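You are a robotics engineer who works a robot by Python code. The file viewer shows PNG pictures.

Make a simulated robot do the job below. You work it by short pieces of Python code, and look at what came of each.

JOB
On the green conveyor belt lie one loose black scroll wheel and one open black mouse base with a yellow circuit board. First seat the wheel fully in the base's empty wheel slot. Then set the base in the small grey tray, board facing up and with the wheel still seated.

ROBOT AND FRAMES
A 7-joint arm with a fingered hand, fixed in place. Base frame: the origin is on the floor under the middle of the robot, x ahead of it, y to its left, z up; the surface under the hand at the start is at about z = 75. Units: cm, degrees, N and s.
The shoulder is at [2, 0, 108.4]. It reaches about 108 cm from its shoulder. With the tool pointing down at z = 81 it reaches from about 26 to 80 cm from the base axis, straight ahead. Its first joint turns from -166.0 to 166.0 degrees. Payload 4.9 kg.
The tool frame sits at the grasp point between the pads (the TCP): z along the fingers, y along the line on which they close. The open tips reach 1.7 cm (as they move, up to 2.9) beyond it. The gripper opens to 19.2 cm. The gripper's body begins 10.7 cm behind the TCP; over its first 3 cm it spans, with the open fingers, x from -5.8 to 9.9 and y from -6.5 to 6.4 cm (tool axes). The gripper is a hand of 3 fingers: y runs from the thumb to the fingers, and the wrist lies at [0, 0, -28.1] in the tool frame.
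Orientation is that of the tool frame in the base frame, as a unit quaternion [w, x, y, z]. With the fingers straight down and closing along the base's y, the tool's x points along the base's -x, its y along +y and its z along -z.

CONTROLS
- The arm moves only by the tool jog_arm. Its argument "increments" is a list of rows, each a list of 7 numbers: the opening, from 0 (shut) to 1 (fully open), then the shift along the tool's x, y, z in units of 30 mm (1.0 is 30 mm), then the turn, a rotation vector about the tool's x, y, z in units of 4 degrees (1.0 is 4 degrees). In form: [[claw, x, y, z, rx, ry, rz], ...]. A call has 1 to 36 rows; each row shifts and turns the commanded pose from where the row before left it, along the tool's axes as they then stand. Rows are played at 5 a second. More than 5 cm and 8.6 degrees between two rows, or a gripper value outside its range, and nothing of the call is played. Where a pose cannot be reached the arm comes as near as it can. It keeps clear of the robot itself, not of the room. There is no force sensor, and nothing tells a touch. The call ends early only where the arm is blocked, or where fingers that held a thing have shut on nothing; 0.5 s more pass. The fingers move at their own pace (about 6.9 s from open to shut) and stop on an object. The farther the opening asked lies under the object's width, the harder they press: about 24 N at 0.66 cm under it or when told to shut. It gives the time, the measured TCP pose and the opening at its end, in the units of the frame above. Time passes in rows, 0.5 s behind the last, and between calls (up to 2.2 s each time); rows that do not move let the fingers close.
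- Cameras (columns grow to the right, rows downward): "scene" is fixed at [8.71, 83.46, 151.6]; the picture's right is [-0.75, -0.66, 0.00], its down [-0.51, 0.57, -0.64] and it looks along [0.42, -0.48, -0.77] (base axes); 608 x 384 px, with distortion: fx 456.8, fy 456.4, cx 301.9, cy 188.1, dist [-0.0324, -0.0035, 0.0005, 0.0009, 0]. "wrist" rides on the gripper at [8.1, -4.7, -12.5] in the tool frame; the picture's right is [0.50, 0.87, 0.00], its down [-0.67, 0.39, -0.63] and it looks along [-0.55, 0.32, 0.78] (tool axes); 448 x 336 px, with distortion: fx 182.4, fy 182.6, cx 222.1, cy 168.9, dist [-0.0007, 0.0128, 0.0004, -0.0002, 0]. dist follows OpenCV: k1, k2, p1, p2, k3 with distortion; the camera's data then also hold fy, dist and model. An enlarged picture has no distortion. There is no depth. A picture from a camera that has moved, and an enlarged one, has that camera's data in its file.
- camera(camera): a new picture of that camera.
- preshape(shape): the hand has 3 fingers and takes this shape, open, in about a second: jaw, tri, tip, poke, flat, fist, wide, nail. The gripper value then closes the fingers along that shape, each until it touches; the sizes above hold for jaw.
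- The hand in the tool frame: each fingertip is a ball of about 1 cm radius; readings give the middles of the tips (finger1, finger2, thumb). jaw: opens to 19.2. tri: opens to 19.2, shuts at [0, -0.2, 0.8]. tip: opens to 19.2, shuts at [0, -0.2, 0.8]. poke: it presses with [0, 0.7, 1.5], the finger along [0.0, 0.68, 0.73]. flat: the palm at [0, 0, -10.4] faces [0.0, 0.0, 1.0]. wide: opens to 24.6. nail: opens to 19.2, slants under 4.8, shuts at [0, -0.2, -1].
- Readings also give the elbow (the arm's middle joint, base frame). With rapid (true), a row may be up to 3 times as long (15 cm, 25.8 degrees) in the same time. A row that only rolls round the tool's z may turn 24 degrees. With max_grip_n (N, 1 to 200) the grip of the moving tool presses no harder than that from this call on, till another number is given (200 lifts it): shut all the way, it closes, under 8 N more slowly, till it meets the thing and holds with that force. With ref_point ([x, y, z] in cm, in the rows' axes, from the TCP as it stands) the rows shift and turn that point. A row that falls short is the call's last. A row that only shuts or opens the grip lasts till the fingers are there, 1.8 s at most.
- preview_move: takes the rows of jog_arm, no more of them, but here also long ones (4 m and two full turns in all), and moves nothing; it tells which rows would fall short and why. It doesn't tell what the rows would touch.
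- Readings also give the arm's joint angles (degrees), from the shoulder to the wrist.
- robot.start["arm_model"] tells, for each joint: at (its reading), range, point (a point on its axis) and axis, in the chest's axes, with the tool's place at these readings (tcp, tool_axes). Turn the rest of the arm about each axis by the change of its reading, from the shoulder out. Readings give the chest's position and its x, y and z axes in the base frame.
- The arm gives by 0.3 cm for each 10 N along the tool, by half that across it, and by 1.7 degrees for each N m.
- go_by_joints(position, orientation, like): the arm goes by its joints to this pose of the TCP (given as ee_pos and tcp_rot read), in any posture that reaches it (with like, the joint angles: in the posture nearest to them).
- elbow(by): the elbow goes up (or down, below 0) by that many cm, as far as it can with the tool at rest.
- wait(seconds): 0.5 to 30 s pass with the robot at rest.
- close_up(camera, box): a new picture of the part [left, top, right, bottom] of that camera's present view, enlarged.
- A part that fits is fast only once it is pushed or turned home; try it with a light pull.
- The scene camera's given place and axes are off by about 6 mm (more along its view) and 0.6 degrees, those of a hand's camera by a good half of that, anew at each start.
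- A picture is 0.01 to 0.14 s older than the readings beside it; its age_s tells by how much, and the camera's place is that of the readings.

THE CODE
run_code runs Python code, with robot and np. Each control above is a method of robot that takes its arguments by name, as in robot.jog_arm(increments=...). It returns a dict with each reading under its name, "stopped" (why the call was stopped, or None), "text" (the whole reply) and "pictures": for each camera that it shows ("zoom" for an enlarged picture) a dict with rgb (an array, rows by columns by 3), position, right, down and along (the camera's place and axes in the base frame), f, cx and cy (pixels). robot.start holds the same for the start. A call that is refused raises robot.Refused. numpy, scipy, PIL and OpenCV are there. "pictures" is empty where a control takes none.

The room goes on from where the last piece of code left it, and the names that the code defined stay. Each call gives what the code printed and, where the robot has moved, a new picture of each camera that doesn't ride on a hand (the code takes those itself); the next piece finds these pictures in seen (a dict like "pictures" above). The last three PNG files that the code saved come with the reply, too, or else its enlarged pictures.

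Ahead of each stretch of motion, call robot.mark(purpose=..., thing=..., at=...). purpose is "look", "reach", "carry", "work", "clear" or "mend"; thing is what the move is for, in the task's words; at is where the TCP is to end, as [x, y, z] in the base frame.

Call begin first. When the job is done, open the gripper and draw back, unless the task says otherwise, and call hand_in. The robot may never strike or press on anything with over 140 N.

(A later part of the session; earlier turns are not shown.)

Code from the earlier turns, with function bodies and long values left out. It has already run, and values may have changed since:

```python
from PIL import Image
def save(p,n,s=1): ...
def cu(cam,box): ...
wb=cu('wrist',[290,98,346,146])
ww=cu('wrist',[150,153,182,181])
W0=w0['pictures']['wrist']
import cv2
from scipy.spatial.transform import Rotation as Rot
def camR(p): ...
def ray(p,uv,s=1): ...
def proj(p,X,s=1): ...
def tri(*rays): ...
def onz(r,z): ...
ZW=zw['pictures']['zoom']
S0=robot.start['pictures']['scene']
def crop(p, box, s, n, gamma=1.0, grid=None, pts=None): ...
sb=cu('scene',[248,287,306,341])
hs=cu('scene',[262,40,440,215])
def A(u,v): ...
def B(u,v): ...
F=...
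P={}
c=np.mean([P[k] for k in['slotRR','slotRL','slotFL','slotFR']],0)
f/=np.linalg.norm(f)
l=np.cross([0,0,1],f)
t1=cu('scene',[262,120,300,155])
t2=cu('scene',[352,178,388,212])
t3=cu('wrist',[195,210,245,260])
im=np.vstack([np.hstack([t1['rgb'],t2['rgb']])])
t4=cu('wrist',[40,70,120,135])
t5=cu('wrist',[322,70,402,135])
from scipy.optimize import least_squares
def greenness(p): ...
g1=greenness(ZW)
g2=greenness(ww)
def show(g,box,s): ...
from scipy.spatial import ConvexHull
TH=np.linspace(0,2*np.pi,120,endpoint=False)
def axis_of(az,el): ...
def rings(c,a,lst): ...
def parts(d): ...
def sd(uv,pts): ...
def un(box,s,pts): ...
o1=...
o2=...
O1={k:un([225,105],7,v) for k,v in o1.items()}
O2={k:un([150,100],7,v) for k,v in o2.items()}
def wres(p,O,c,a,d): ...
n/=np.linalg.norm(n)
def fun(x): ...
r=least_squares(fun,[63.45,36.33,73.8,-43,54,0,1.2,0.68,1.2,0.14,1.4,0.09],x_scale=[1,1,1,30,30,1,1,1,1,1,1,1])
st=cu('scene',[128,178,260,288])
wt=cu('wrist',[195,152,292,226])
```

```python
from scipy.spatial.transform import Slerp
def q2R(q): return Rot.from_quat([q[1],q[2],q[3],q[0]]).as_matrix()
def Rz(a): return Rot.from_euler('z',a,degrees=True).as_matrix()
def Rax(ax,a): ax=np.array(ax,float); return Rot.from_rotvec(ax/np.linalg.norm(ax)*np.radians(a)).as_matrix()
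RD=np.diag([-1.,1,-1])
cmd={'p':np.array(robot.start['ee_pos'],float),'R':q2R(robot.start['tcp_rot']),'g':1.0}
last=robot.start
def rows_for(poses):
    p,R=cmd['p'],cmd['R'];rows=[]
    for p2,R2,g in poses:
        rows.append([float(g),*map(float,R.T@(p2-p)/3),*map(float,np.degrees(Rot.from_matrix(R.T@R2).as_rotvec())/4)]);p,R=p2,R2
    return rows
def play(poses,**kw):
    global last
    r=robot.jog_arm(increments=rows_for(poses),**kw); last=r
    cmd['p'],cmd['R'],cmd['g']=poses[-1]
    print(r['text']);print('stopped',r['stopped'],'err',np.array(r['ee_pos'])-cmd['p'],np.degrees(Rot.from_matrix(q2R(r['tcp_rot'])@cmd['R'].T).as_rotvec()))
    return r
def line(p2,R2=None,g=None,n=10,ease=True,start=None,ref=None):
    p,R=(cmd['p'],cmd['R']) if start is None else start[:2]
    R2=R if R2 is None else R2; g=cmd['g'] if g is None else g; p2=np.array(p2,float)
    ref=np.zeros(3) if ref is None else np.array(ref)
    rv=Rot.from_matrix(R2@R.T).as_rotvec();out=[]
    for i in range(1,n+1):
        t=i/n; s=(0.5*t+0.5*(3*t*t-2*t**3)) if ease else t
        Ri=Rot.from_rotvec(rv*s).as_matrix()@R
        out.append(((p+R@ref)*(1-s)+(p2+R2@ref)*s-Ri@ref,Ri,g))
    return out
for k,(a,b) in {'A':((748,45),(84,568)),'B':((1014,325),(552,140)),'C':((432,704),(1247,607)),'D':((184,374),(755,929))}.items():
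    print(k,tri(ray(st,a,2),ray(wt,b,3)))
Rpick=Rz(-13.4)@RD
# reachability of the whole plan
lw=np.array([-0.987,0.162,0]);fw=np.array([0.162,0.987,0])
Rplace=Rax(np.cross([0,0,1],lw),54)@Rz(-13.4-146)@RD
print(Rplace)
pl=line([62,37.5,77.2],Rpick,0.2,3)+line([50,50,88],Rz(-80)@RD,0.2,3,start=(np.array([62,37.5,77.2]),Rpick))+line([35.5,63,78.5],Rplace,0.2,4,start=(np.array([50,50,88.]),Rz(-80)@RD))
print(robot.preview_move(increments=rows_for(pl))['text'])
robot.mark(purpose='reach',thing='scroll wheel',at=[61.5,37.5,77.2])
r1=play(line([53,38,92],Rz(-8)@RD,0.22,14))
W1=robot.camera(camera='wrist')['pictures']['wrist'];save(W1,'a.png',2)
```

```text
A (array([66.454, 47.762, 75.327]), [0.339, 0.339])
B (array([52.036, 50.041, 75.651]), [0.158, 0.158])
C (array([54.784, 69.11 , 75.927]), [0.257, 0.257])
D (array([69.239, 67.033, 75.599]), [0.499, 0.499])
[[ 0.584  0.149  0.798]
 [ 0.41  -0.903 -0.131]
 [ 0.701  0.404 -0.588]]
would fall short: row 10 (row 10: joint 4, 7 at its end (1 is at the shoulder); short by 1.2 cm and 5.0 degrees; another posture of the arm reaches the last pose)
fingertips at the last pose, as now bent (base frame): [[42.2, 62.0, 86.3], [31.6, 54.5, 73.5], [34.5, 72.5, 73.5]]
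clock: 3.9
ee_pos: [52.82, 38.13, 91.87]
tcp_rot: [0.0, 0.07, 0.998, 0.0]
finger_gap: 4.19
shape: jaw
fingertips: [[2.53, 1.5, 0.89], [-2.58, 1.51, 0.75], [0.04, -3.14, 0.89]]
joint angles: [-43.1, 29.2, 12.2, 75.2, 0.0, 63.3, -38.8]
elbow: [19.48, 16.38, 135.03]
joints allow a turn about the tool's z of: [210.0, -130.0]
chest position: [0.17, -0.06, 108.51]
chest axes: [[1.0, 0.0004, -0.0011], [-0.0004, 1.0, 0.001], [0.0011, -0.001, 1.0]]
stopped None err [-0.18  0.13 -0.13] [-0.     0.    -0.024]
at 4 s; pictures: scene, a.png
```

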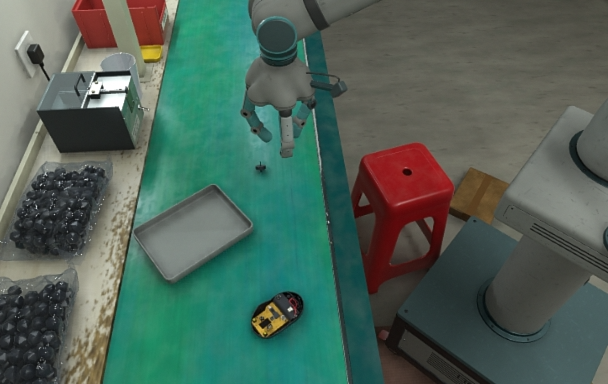

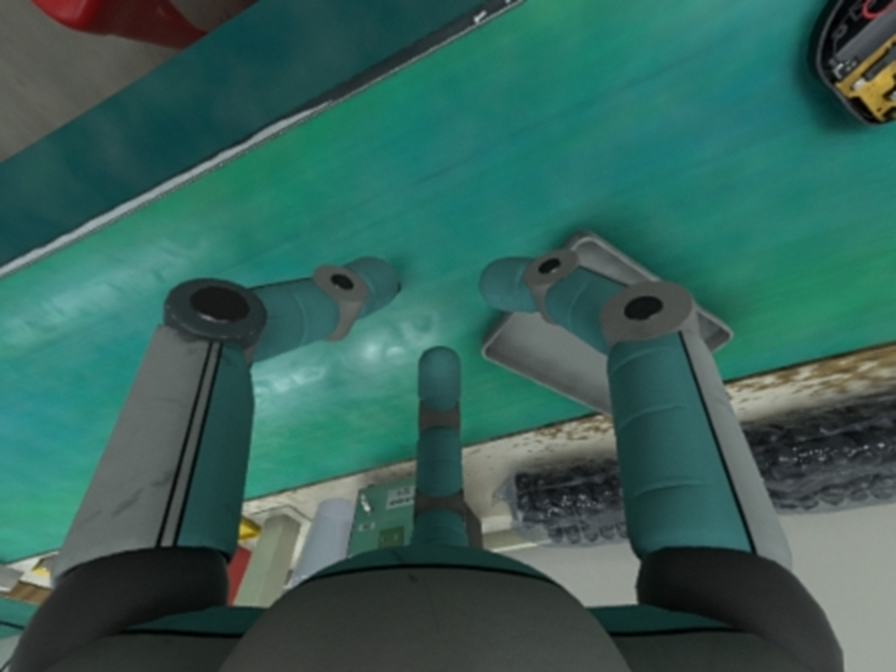

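```python
wb1=cu('wrist',[400,10,448,66]); wt1=cu('wrist',[236,110,372,212]); wf1=cu('wrist',[150,110,300,222])
sf1=cu('scene',[238,95,318,162])
crop(wb1,[0,0,448,333],3,'a.png',0.6,20);save(sf1,'b.png',2);save(wf1,'c.png',3)
print(W1['position'],W1['along'])
```

```text
6.08 times; it has an f, cx and cy of its own (333, 448, 3)
3.27 times; it has an f, cx and cy of its own (333, 448, 3)
2.98 times; it has an f, cx and cy of its own (333, 448, 3)
5.70 times; it has an f, cx and cy of its own (384, 608, 3)
[ 44.24  34.56 104.47] [ 0.585  0.238 -0.776]
at 4 s; pictures: a.png, b.png, c.png
```

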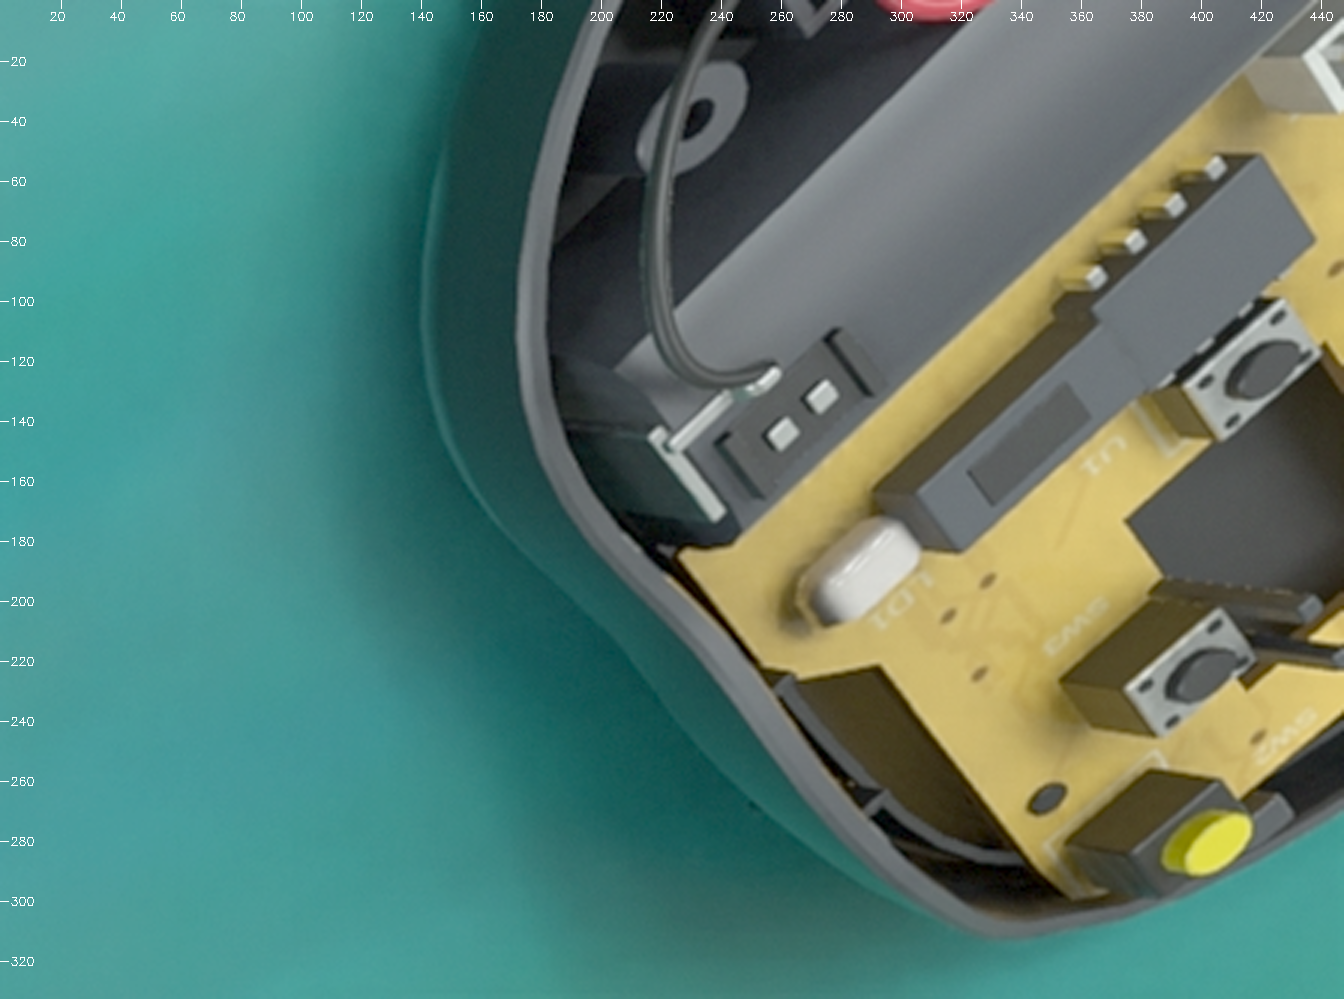

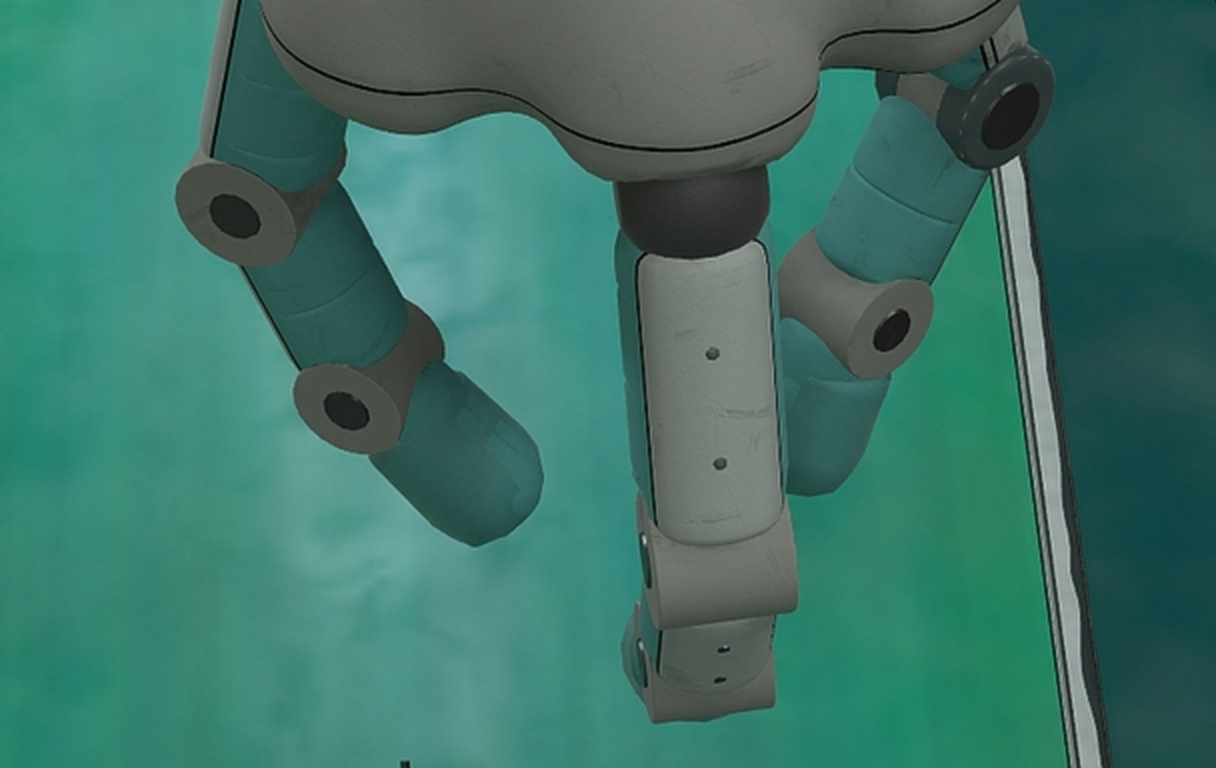

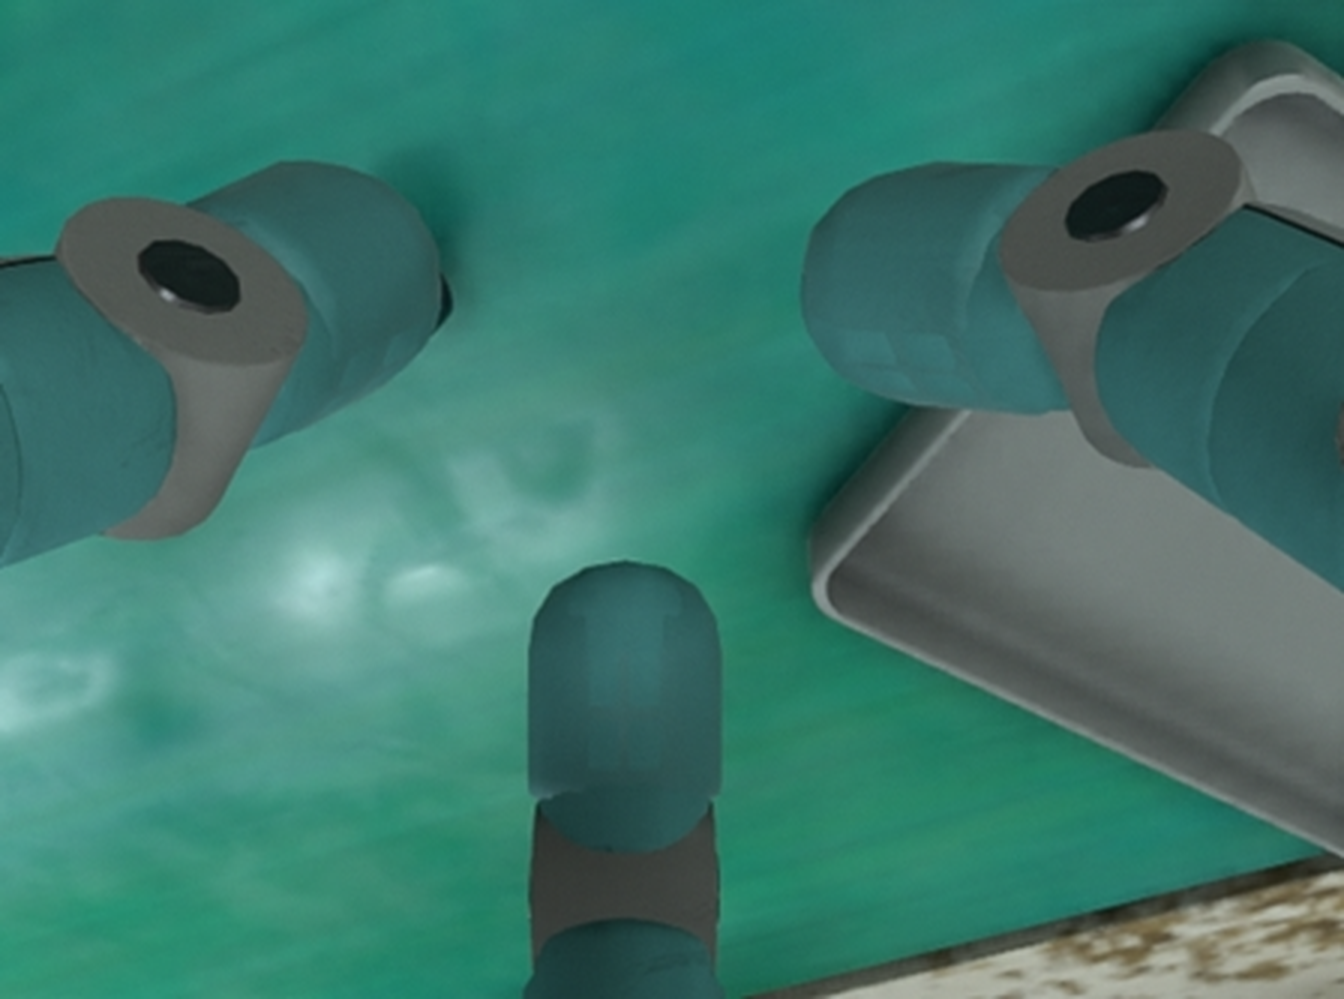

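```python
AM=robot.start['arm_model'];CH=np.array(robot.start['chest position'])
def fk(q):
    R=np.eye(3);t=np.zeros(3);pts=[]
    for i in range(7):
        p=np.array(AM['point'][i]);Ri=Rax(AM['axis'][i],q[i]-AM['at'][i]);pts.append(R@p+t+CH)
        t=t+R@(p-Ri@p);R=R@Ri
    return R@np.array(AM['tcp'])+t+CH,R@np.array(AM['tool_axes']).T,pts
def ik(p,R,q0):
    def f(q):
        a,b,_=fk(q);return np.r_[a-p,np.degrees(Rot.from_matrix(b@R.T).as_rotvec()),0.01*(q-q0)*np.array([1,1,3,1,1,1,1])]
    return least_squares(f,q0).x
def track(poses,q):
    q=np.array(q,float);out=[]
    for p,R,g in poses: q=ik(p,R,q);out.append(q)
    return np.array(out)
print(fk(r1['joint angles'])[0])
FAZ={'f1':150,'f2':30,'th':-90}
def dirh(a): return np.array([np.cos(np.radians(a)),np.sin(np.radians(a)),0])
def Rhand(third,eaz,phi): return Rax(np.cross([0,0,1],dirh(eaz)),phi)@Rz(eaz+180-FAZ[third])@RD
def seq(p0,p1,y0,y1,ph0,ph1,third,n=12):
    return [(np.array(p0)*(1-t)+np.array(p1)*t,Rhand(third,y0+(y1-y0)*t+FAZ[third]-180,ph0+(ph1-ph0)*t),0) for t in np.linspace(0,1,n+1)[1:]]
for name,third,yp,ph0,ph1 in [('A','th',47,58,5),('A','f2',-73,58,5),('A','f1',-193,58,5),('B','f1',-13,-5,48),('B','th',-133,-5,48),('B','f2',107,-5,48)]:
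    q=track(seq(cmd['p'],[62,37,77],-8,yp,0,ph0,third),r1['joint angles'])[-1]
    print(name,third,'pick',q.round())
    for dy in(-146,214):
        print('    place',dy,track(seq([62,37,77],[35.5,63,77.5],yp,yp+dy,ph0,ph1,third),q)[-1].round())
# finger joints from the wrist picture (tool frame), using the finger planes
def tool_ray(p,uv,s,r):
    o,d=ray(p,uv,s);R=q2R(r['tcp_rot']);return R.T@(o-np.array(r['ee_pos'])),R.T@d
for nm,a,b in [('thumb PIP',(218,301),(1010,116)),('thumb DIP',(342,282),(891,330))]:
    print(nm,tri(tool_ray(W1,a,2,r1),tool_ray(sf1,b,2,r1)))
    o,d=tool_ray(W1,a,2,r1)
    for x in(1.0,1.15,1.3,1.45): print('  ',o+d*(x-o[0])/d[0])
```

```text
[52.919 38.268 91.57 ]
A th pick [-54.  60.  13.  69. -64.  69. -41.]
    place -146 [-66. 119. -14. -31.   5. 107.  76.]
    place 214 [ -66.   64.   -9.   64. -354.   62.   72.]
A f2 pick [-54.  59.  15.  68. -64.  69.  79.]
    place -146 [-66. 119. -14. -31.   5. 107. 196.]
    place 214 [ -66.   64.   -9.   64. -354.   62.  192.]
A f1 pick [-54.  48.  47.  39. -62.  73. 192.]
    place -146 [-66. 119. -14. -31.   5. 107. 316.]
    place 214 [ -55.   49.   58.   -4. -175.  -79.  123.]
B f1 pick [-39.  50.  12.  61.  -6.  56. -35.]
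    place -146 [-82.  46.  32.  59. -58.  61. 189.]
    place 214 [ -82.   59.    1.   80.  -60.   59. -167.]
B th pick [-39.  50.  12.  61.  -6.  56.  85.]
    place -146 [-82.  46.  32.  59. -58.  61. 309.]
    place 214 [-82.  59.   1.  80. -60.  59. -47.]
B f2 pick [ -39.   51.   12.   61.   -6.   56. -155.]
    place -146 [-82.  46.  32.  59. -58.  61.  69.]
    place 214 [ -82.   59.    1.   80.  -60.   59. -287.]
thumb PIP (array([-1.565, -7.924, -1.989]), [0.257, 0.257])
   [ 1.    -7.036 -5.11 ]
   [ 1.15  -6.987 -5.271]
   [ 1.3   -6.938 -5.431]
   [ 1.45  -6.888 -5.592]
thumb DIP (array([-0.637, -4.535,  0.497]), [0.08, 0.08])
   [ 1.    -4.562 -2.1  ]
   [ 1.15  -4.565 -2.325]
   [ 1.3   -4.569 -2.551]
   [ 1.45  -4.573 -2.776]
at 4 s; pictures: none, as the robot has not moved
```

```python
def S(s,u,v): return ((u+0.5)/s-0.5,(v+0.5)/s-0.5)
# observations: (name, picture, kind, uv, sigma px)
OBS=[]
for k,(a,b) in F.items():
    if k in('forkR','forkF','peakR','ribR1','ribR2','chipRL'): continue
    OBS+=[(k,sb,'s',A(*a),0.7),(k,wb,'w0',B(*b),0.7)]
for k,uv in {'slotRR':(1124,520),'sw2':(1213,843),'btnmid':(1205,675),'dpi':(1267,369),'hole':(1047,798),'via3':(979,674),'via4':(948,616),'via5':(988,581),'boss':(693,118),'sens':(1028,443),'b1':(783,434),'b2':(822,396),'chipFL':(1316,240),'forkR':(1310,607)}.items(): OBS.append((k,wb1,'w1',S(3,*uv),0.8))
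OBS.append(('forkR',sb,'s',A(328,636),0.7))
for k,(a,b) in {'tA':((748,45),(84,568)),'tB':((1014,325),(552,140)),'tC':((432,704),(1247,607)),'tD':((184,374),(755,929))}.items(): OBS+=[(k,st,'s',S(2,*a),2.5),(k,wt,'w0',S(3,*b),2.5)]
OBS+=[('tA',wf1,'w1',S(3,821,590),2),('tB',wf1,'w1',S(3,1272,86),2)]
OBS+=[('wthin',ZW,'s',un([225,105],7,[(484,121)])[0],1),('wthin',ww,'w0',un([150,100],7,[(180,812)])[0],1),('wthick',ZW,'s',un([225,105],7,[(545,922)])[0],1),('wthick',ww,'w0',un([150,100],7,[(794,270)])[0],1)]
def corr(p,e,dp=None):
    q=dict(p);R=camR(p);q['position']=np.array(p['position'])+R@e[:3]+(0 if dp is None else dp)
    R2=R@Rot.from_rotvec(np.radians(e[3:6])).as_matrix();q['right'],q['down'],q['along']=R2.T;return q
def bundle(OBS,extra=None):
    names=sorted({o[0] for o in OBS});ws=sorted({o[2] for o in OBS if o[2]!='s'})
    X0=np.array([tri(*[ray(o[1],o[3]) for o in OBS if o[0]==n])[0] for n in names])
    def unpack(x): return x[:6],x[6:12],dict(zip(ws,x[12:12+3*len(ws)].reshape(-1,3))),dict(zip(names,x[12+3*len(ws):].reshape(-1,3)))
    def f(x):
        es,ew,dp,X=unpack(x)
        r=[es[:3]/[.4,.4,.7],es[3:]/.4,ew[:3]/[.22,.22,.35],ew[3:]/.25]+[d/0.06 for d in dp.values()]
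        for n,p,k,uv,s in OBS: r.append((proj(corr(p,es) if k=='s' else corr(p,ew,dp[k]),X[n])[0]-uv)/s)
        if extra: r.append(extra(es,ew,dp,X))
        return np.concatenate(r)
    r=least_squares(f,np.r_[np.zeros(12+3*len(ws)),X0.ravel()],loss='soft_l1',f_scale=2)
    sg=np.sqrt(np.diag(np.linalg.inv(r.jac.T@r.jac)));print('rms',np.std(r.fun));return unpack(r.x),unpack(sg)
(es,ew,dp,X),sg=bundle(OBS);print(es,sg[0]);print(ew,sg[1]);print(dp)
for k in['slotRR','slotFL','hole','forkR','enc','btnmid','wthin','wthick','tA','tB','tC','tD']: print(k,X[k],sg[3][k])
R1=q2R(r1['tcp_rot']);p1=np.array(r1['ee_pos'])
def tips_tool(r): return np.array([[.866*r,.5*r,.8],[-.866*r,.5*r,.8],[0,-r,.8]])
def ball(p,c,R):
    d=c-np.array(p['position']);return proj(p,rings(c,d/np.linalg.norm(d),[(0,R),(0,0.01)])[::3])
tp=tips_tool(3.05)@R1.T+p1
crop(wf1,[0,0,448,333],3,'a.png',0.8,pts=[(ball(corr(wf1,ew),t,0.95),(255,255,0)) for t in tp])
crop(sf1,[0,0,608,384],2,'b.png',0.8,pts=[(ball(corr(sf1,es),t,0.95),(255,255,0)) for t in tp])
```

```text
rms 0.3411385485770981
[ 0.105 -0.241  0.078  0.518  0.329  0.446] [0.333 0.336 0.445 0.235 0.233 0.288]
[ 0.025  0.018  0.165 -0.274  0.174 -0.252] [0.199 0.206 0.32  0.215 0.218 0.223]
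{'w0': array([0.008, 0.031, 0.041]), 'w1': array([-0.009, -0.025, -0.045])}
slotRR [36.043 61.216 75.9  ] [0.285 0.324 0.363]
slotFL [35.19  63.326 75.871] [0.288 0.33  0.365]
hole [37.361 62.481 75.926] [0.288 0.328 0.364]
forkR [36.203 61.89  77.015] [0.285 0.323 0.358]
enc [34.143 62.528 77.18 ] [0.284 0.325 0.358]
btnmid [36.602 62.105 76.549] [0.286 0.325 0.361]
wthin [62.386 35.945 77.478] [0.347 0.272 0.421]
wthick [61.347 36.939 75.46 ] [0.346 0.276 0.43 ]
tA [65.109 47.356 77.388] [0.39  0.311 0.46 ]
tB [51.405 49.492 77.373] [0.306 0.304 0.418]
tC [54.262 68.19  77.392] [0.358 0.369 0.432]
tD [68.202 66.134 77.298] [0.434 0.381 0.47 ]
at 4 s; pictures: a.png, b.png
```

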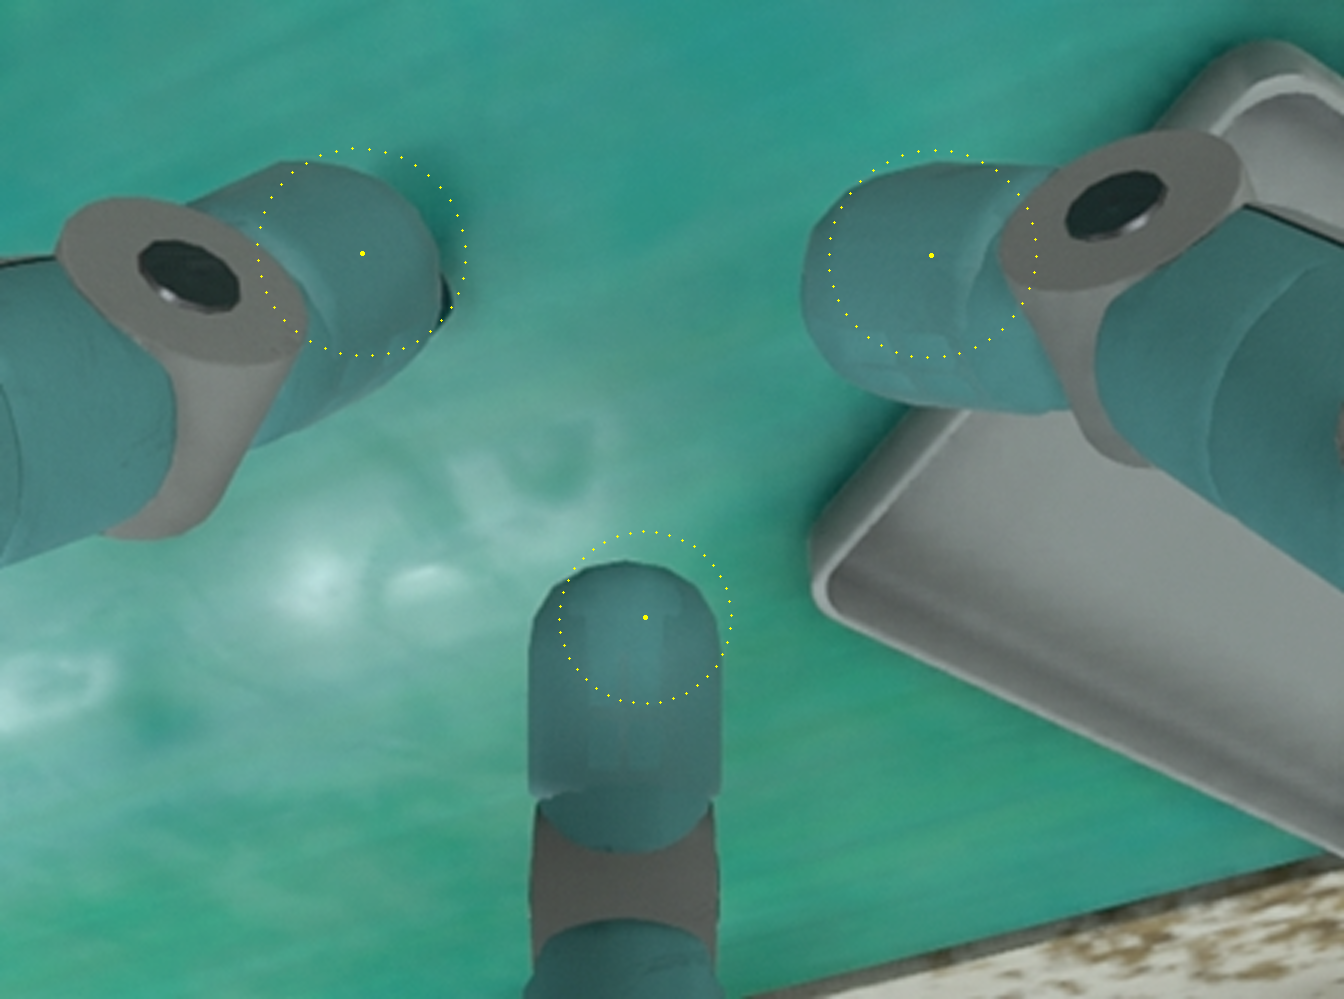

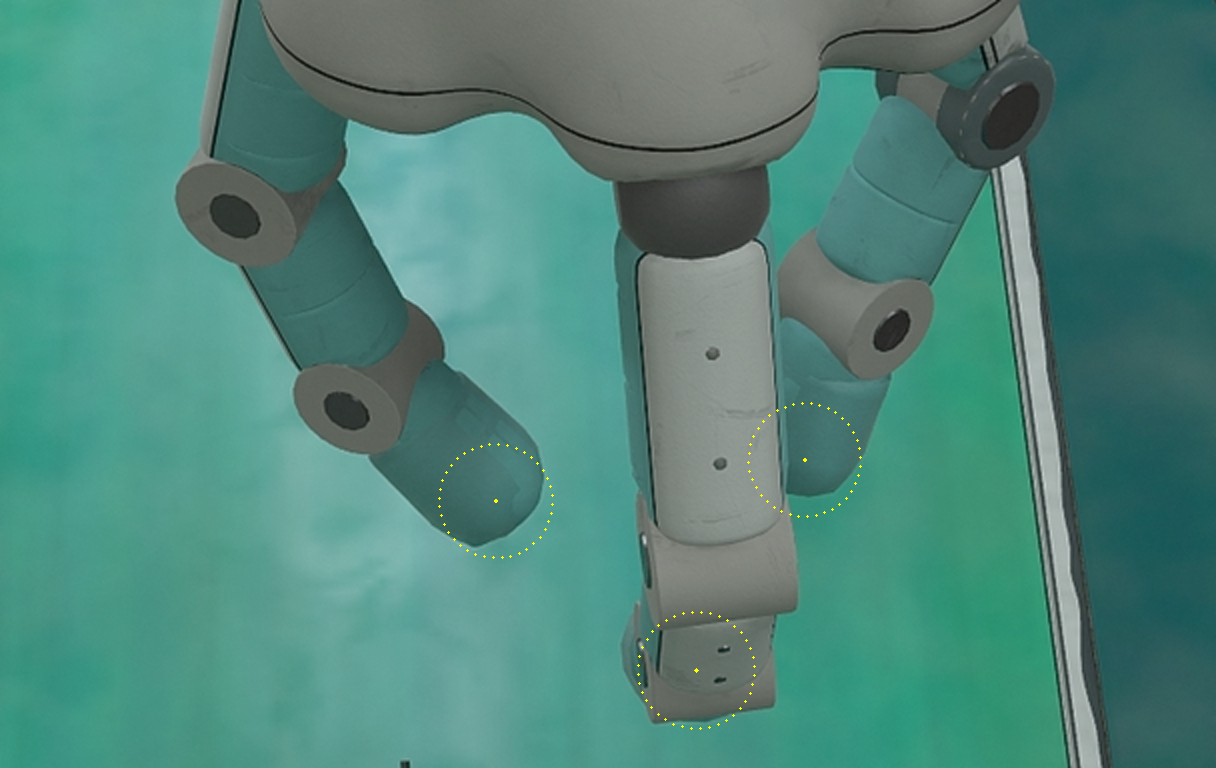

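```python
FT={'f1':30,'f2':150,'th':-90}
def fpt(fn,r,z,w):
    a=np.radians(FT[fn]);return np.array([r*np.cos(a)-w*np.sin(a),r*np.sin(a)+w*np.cos(a),z])
R0=q2R(robot.start['tcp_rot']);p0=np.array(robot.start['ee_pos'])
POSE={'w0':(p0,R0),'w1':(p1,R1)}
# (pose, picture, kind, finger, joint, side, uv, sigma)
HO=[('w1',wf1,'w','th','D',1,S(3,190,274),.7),('w1',wf1,'w','f1','D',-1,S(3,1116,203),.7),('w1',W1,'w','th','P',1,S(2,218,301),.5),('w1',W1,'w','f1','P',-1,S(2,643,308),.5),
('w1',sf1,'s','f2','P',-1,S(2,235,216),.7),('w1',sf1,'s','f2','D',-1,S(2,346,410),.7),('w1',sf1,'s','th','P',1,S(2,1010,116),.7),('w1',sf1,'s','th','D',1,S(2,891,330),.7),
('w0',t4,'w','th','D',1,(184,149),1.5),('w0',t5,'w','f1','D',-1,(227,156),1.5),('w0',W0,'w','th','P',1,S(2,110,291),.7),('w0',W0,'w','f1','P',-1,S(2,760,293),.7),
('w0',t1,'s','f2','D',-1,(299,186),1.5),('w0',t2,'s','f1','D',1,(214,104),2),('w0',hs,'s','f2','P',-1,S(2,333,354),.6),('w0',hs,'s','th','D',1,S(2,746,320),.6),('w0',hs,'s','f1','P',1,S(2,647,540),.6)]
for h in HO[6:8]:
    k=[o for o in HO[:4] if o[3:5]==h[3:5]][0]
    print(tri(tool_ray(corr(k[1],ew),k[6],1,r1),tool_ray(corr(h[1],es),h[6],1,r1)))
def bundle2(OBS,HO,extra=None,sp=0.06):
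    names=sorted({o[0] for o in OBS});ws=sorted({o[2] for o in OBS if o[2]!='s'}|{h[0] for h in HO});hp=sorted({h[0] for h in HO})
    X0=np.array([tri(*[ray(o[1],o[3]) for o in OBS if o[0]==n])[0] for n in names])
    a=12+3*len(ws);b=a+3*len(names)
    def unpack(x): return x[:6],x[6:12],dict(zip(ws,x[12:a].reshape(-1,3))),dict(zip(names,x[a:b].reshape(-1,3))),x[b:b+4],dict(zip(hp,x[b+4:].reshape(-1,8)))
    def f(x):
        es,ew,dp,X,w,J=unpack(x)
        r=[es[:3]/[.4,.4,.7],es[3:]/.4,ew[:3]/[.22,.22,.35],ew[3:]/.25]+[d/sp for d in dp.values()]+[j[4:]/.5 for j in J.values()]
        for n,p,k,uv,s in OBS: r.append((proj(corr(p,es) if k=='s' else corr(p,ew,dp[k]),X[n])[0]-uv)/s)
        for k,p,kind,fn,j,side,uv,s in HO:
            i=0 if j=='D' else 2;rz=J[k][i:i+2]+(J[k][4+i:6+i] if fn=='th' else 0)
            Xw=POSE[k][0]+dp[k]+POSE[k][1]@fpt(fn,*rz,side*w[i//2+(2 if fn=='th' else 0)])
            r.append((proj(corr(p,es) if kind=='s' else corr(p,ew,dp[k]),Xw)[0]-uv)/s)
        c=corr(wf1,ew);r.append([(proj(c,p1+R1@fpt('f2',3.3,.5,0))[0,0]-S(3,625,0)[0])/.6,(proj(c,p1+R1@fpt('f2',4.8,-1.3,0))[0,0]-S(3,625,0)[0])/.6,(proj(corr(t3,ew),p0+R0@fpt('f2',10.6,.3,0))[0,0]-224.5)/1])
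        if extra: r.append(extra(es,ew,dp,X))
        return np.concatenate(r)
    r=least_squares(f,np.r_[np.zeros(a),X0.ravel(),[1.1]*4,np.tile([5,-1.3,7,-5,0,0,0,0],len(hp))],loss='soft_l1',f_scale=2)
    sg=np.sqrt(np.diag(np.linalg.inv(r.jac.T@r.jac)));print('rms',np.std(r.fun),'max',np.abs(r.fun).max());return unpack(r.x),unpack(sg),r
(es,ew,dp,X,wc,J),sg,rr=bundle2(OBS,HO);print(es,sg[0]);print(ew,sg[1]);print(dp,wc,J);print(rr.fun[-37:])
for k in['slotRR','slotFL','hole','forkR','enc','btnmid','wthin','wthick','tA','tB','tC','tD']: print(k,X[k],sg[3][k])
crop(wf1,[0,0,448,333],3,'a.png',0.8,pts=[(ball(corr(wf1,ew),t,0.95),(255,255,0)) for t in tp])
crop(sf1,[0,0,608,384],2,'b.png',0.8,pts=[(ball(corr(sf1,es),t+dp['w1'],0.95),(255,255,0)) for t in tp])
```

```text
(array([ 0.742, -6.937, -4.936]), [0.032, 0.032])
(array([ 0.687, -4.406, -1.763]), [0.016, 0.016])
rms 0.5647920700022848 max 4.414468455937026
[-0.219  0.015 -0.057  0.595  0.674  0.424] [0.198 0.256 0.392 0.165 0.148 0.125]
[ 0.198 -0.077 -0.104 -0.272  0.251 -0.175] [0.056 0.165 0.204 0.136 0.179 0.145]
{'w0': array([0.017, 0.061, 0.025]), 'w1': array([-0.021, -0.067, -0.025])} [1.048 1.158 0.949 0.94 ] {'w0': array([10.028, -1.897,  8.649, -5.775,  0.048,  0.016,  0.012,  0.178]), 'w1': array([ 4.99 , -1.397,  6.557, -5.184, -0.629, -0.416,  0.374,  0.244])}
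[ 0.098  0.188  0.622 -0.    -0.189  0.705  1.048 -0.178  1.041  0.268  1.012  0.122  0.351  0.536  0.538  0.198 -0.335  0.228 -0.529 -0.141 -0.009
  0.028 -0.189 -0.112 -2.124  0.286 -0.066 -1.377 -1.035  0.453 -0.466  1.086 -0.072 -0.811  1.265  1.046 -4.414]
slotRR [35.721 61.301 76.111] [0.092 0.146 0.3  ]
slotFL [34.87  63.409 76.087] [0.096 0.154 0.302]
hole [37.038 62.562 76.14 ] [0.09  0.15  0.301]
forkR [35.882 61.978 77.226] [0.091 0.147 0.297]
enc [33.828 62.619 77.386] [0.096 0.15  0.297]
btnmid [36.279 62.19  76.76 ] [0.091 0.148 0.299]
wthin [61.875 36.043 77.762] [0.14  0.093 0.325]
wthick [60.834 37.036 75.76 ] [0.139 0.096 0.331]
tA [64.68  47.397 77.623] [0.22  0.137 0.376]
tB [51.061 49.562 77.558] [0.122 0.138 0.349]
tC [53.862 68.211 77.629] [0.182 0.199 0.367]
tD [67.701 66.119 77.555] [0.269 0.198 0.399]
at 4 s; pictures: a.png, b.png
```

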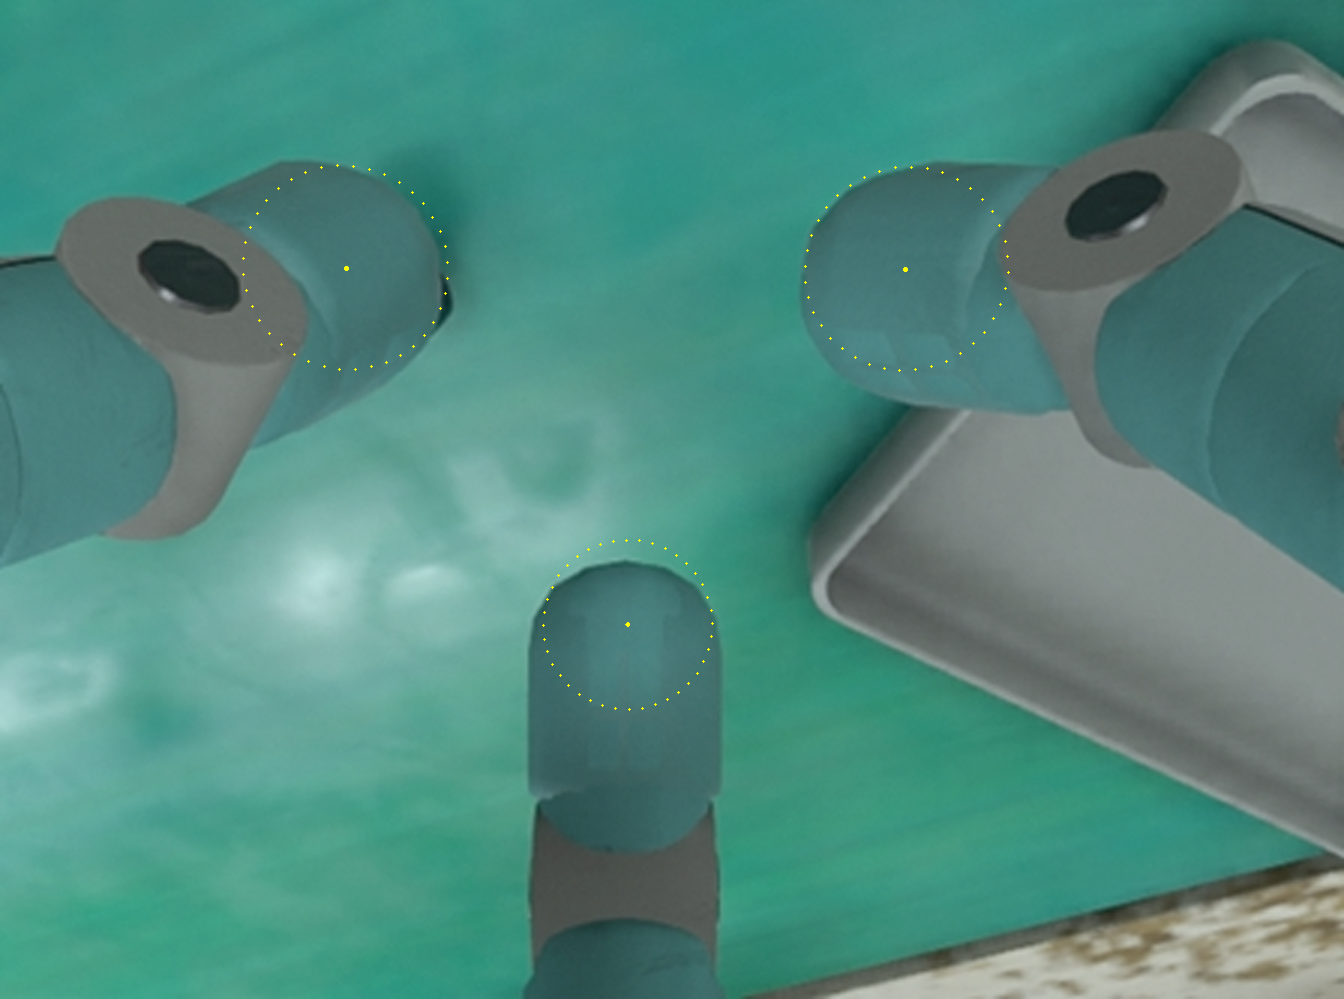

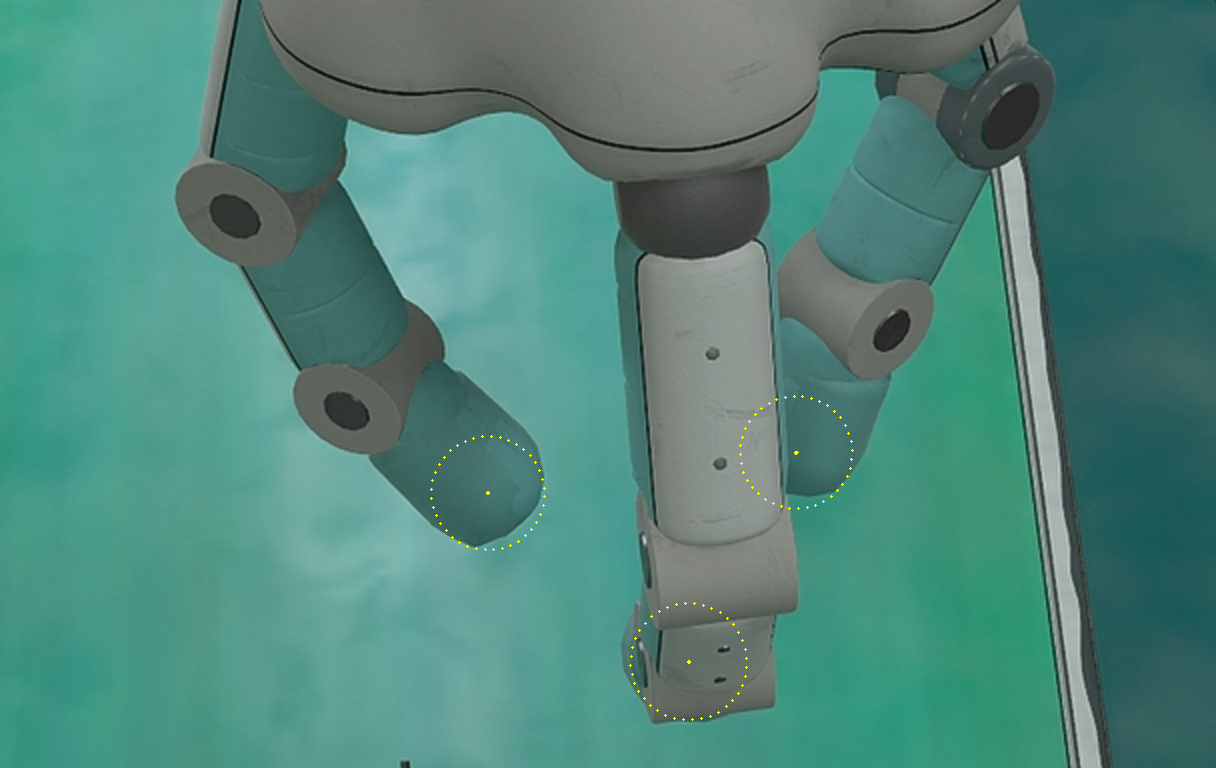

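```python
ax=X['wthin']-X['wthick'];Lax=np.linalg.norm(ax);ax/=Lax
wc0=X['wthick']+ax*Lax*0.46;haz=np.degrees(np.arctan2(ax[1],ax[0]));print(wc0,Lax,haz,np.degrees(np.arcsin(ax[2])))
def path(p_a,p_b,e0,e1,ph0,ph1,g,n,fy=lambda t:t,fp=lambda t:t,fz=lambda t:t,fx=lambda t:t):
    out=[]
    for t in np.linspace(0,1,n+1)[1:]:
        s=np.array([fx(t),fx(t),fz(t)]);out.append((np.array(p_a)*(1-s)+np.array(p_b)*s,Rhand('th',e0+(e1-e0)*fy(t),ph0+(ph1-ph0)*fp(t)),g))
    return out
CT={'pos':R1.T@(np.array(W1['position'])-p1),'R':R1.T@camR(W1)};print(CT)
def wcam(p,R):
    q=dict(W1);q['position']=p+R@CT['pos'];q['right'],q['down'],q['along']=(R@CT['R']).T;return corr(q,ew)
pre=wc0+np.array([-1.2,1.2,6.0])
PA=path(cmd['p'],pre,82,haz+180,0,57,0.22,20,fy=lambda t:1-(1-t)**1.6,fp=lambda t:t**1.3)
crop(W1,[0,0,448,336],3,'a.png',1,pts=[(np.vstack([proj(wcam(p,R),Xp) for p,R,g in PA]),col) for Xp,col in[(wc0,(255,255,0)),(X['enc'],(255,0,255))]])
for i,(p,R,g) in enumerate(PA): print(i,proj(wcam(p,R),wc0)[0].round(),proj(wcam(p,R),X['enc'])[0].round(),wcam(p,R)['position'].round())
print(robot.preview_move(increments=rows_for(PA))['text'])
```

```text
[61.313 36.579 76.681] 2.465006716065109 -43.615922884800405 54.30273466902753
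{'pos': array([  7.998,  -4.733, -12.6  ]), 'R': array([[ 0.5  , -0.673, -0.546],
       [ 0.866,  0.386,  0.318],
       [-0.003, -0.631,  0.776]])}
0 [194. 140.] [488.  44.] [ 45.  34. 104.]
1 [194. 139.] [490.  68.] [ 46.  34. 104.]
2 [195. 138.] [494.  90.] [ 46.  34. 104.]
3 [196. 137.] [499. 112.] [ 47.  34. 103.]
4 [198. 136.] [505. 135.] [ 47.  34. 103.]
5 [201. 135.] [513. 157.] [ 48.  34. 103.]
6 [204. 135.] [523. 181.] [ 48.  34. 102.]
7 [207. 134.] [536. 206.] [ 49.  34. 102.]
8 [210. 134.] [552. 234.] [ 49.  34. 101.]
9 [214. 134.] [574. 267.] [ 49.  35. 101.]
10 [218. 135.] [602. 305.] [ 49.  35. 100.]
11 [222. 136.] [644. 355.] [ 49.  35. 100.]
12 [226. 137.] [708. 423.] [49. 35. 99.]
13 [231. 138.] [814. 531.] [49. 36. 98.]
14 [235. 139.] [1016.  727.] [49. 36. 98.]
15 [239. 141.] [1460. 1158.] [49. 36. 97.]
16 [242. 143.] [2683. 2386.] [49. 36. 96.]
17 [246. 145.] [7376. 7390.] [49. 37. 95.]
18 [249. 148.] [39911. 44832.] [49. 37. 94.]
19 [252. 150.] [1028278. 1280315.] [49. 37. 93.]
every row is in reach
fingertips at the last pose, as now bent (base frame): [[58.2, 36.1, 80.8], [61.8, 39.9, 80.8], [61.8, 36.3, 84.7]]
at 4 s; pictures: scene, a.png
```

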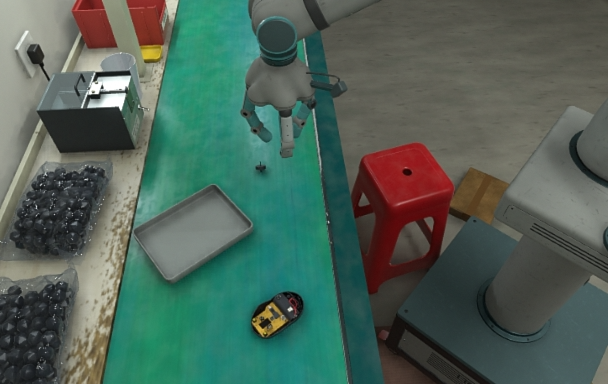

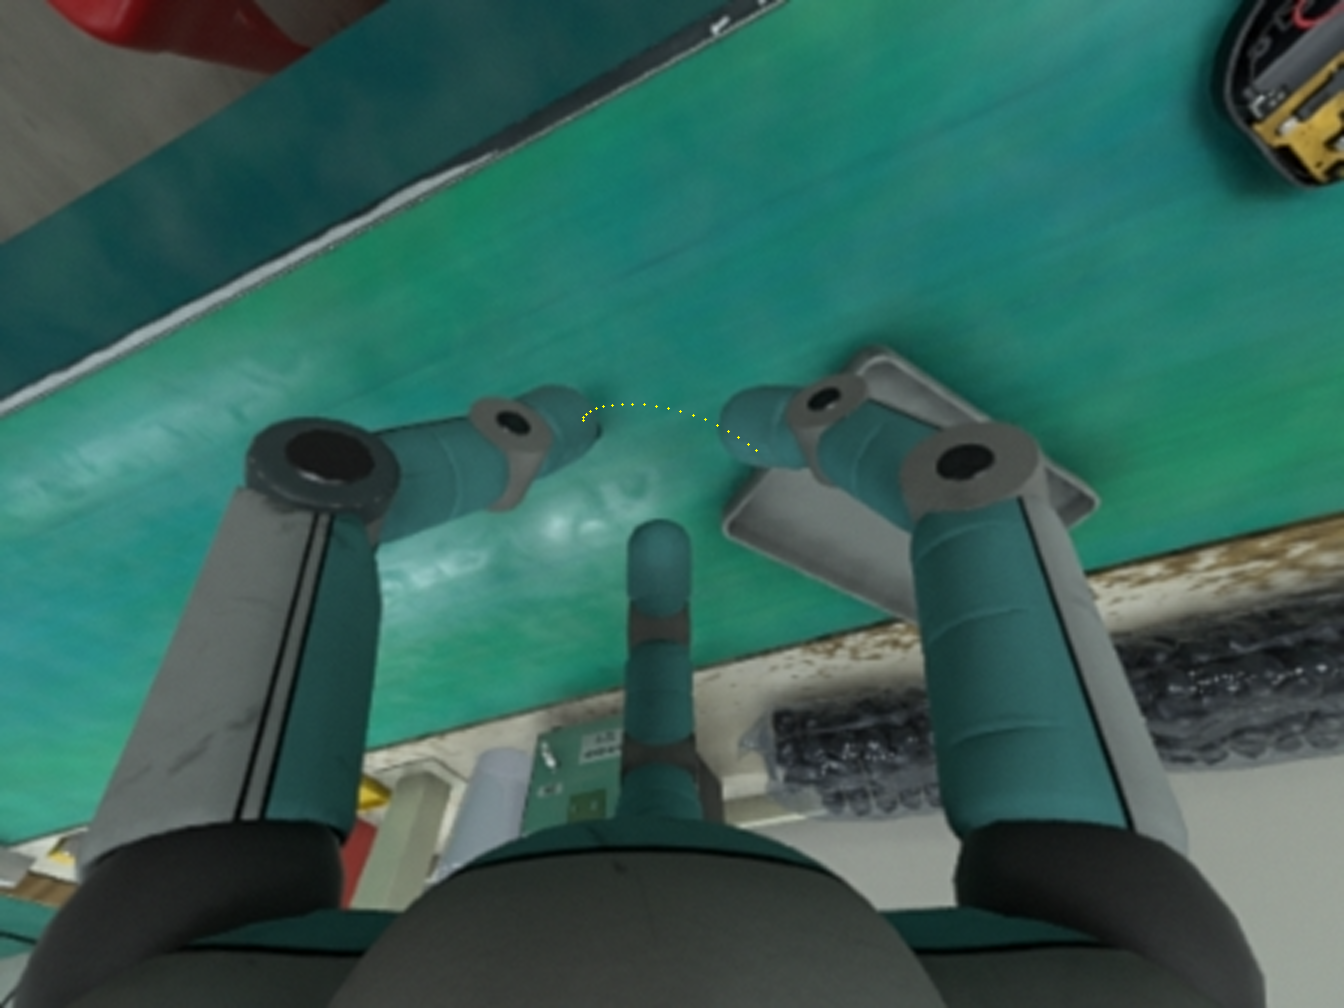

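```python
robot.mark(purpose='reach',thing='scroll wheel',at=[60.9,37.0,78.5])
r2=play(PA[:11])
W2=robot.camera(camera='wrist')['pictures']['wrist'];save(W2,'a.png',2)
def around(cam,p,Xp,hw):
    u,v=proj(p,Xp)[0];asp=336/448 if cam=='wrist' else 384/608
    return cu(cam,[int(round(u-hw)),int(round(v-hw*asp)),int(round(u+hw)),int(round(v+hw*asp))])
CP=np.array([8.1,-4.7,-12.5])
def toolpose(W):
    U,_,Vt=np.linalg.svd(camR(W)@CT['R'].T);R=U@Vt;return np.array(W['position'])-R@CP,R
print(toolpose(W2)[0]-cmd['p'],fk(r2['joint angles'])[0]-cmd['p'])
ww2=around('wrist',corr(W2,ew),wc0,20);save(ww2,'b.png',3)
wf2=cu('wrist',[150,110,300,222])
sf2=around('scene',corr(S0,es),toolpose(W2)[0],50);save(sf2,'c.png',2)
```

```text
clock: 6.5
ee_pos: [56.78, 37.86, 86.82]
tcp_rot: [0.06, -0.262, 0.938, -0.218]
finger_gap: 4.19
shape: jaw
fingertips: [[2.7, 1.44, 0.83], [-2.58, 1.51, 0.75], [0.04, -3.14, 0.89]]
joint angles: [-50.2, 42.0, 13.2, 67.9, -26.6, 68.5, -58.5]
elbow: [20.54, 22.37, 128.73]
joints allow a turn about the tool's z of: [230.0, -110.0]
chest position: [0.17, -0.06, 108.51]
chest axes: [[1.0, 0.0004, -0.001], [-0.0004, 1.0, 0.001], [0.001, -0.001, 1.0]]
stopped None err [-0.132 -0.019 -0.055] [ 0.003  0.114 -0.037]
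[-0.051  0.013 -0.044] [-0.055  0.067 -0.439]
11.11 times; it has an f, cx and cy of its own (333, 448, 3)
2.98 times; it has an f, cx and cy of its own (333, 448, 3)
5.98 times; it has an f, cx and cy of its own (384, 608, 3)
at 7 s; pictures: scene, a.png, b.png, c.png
```

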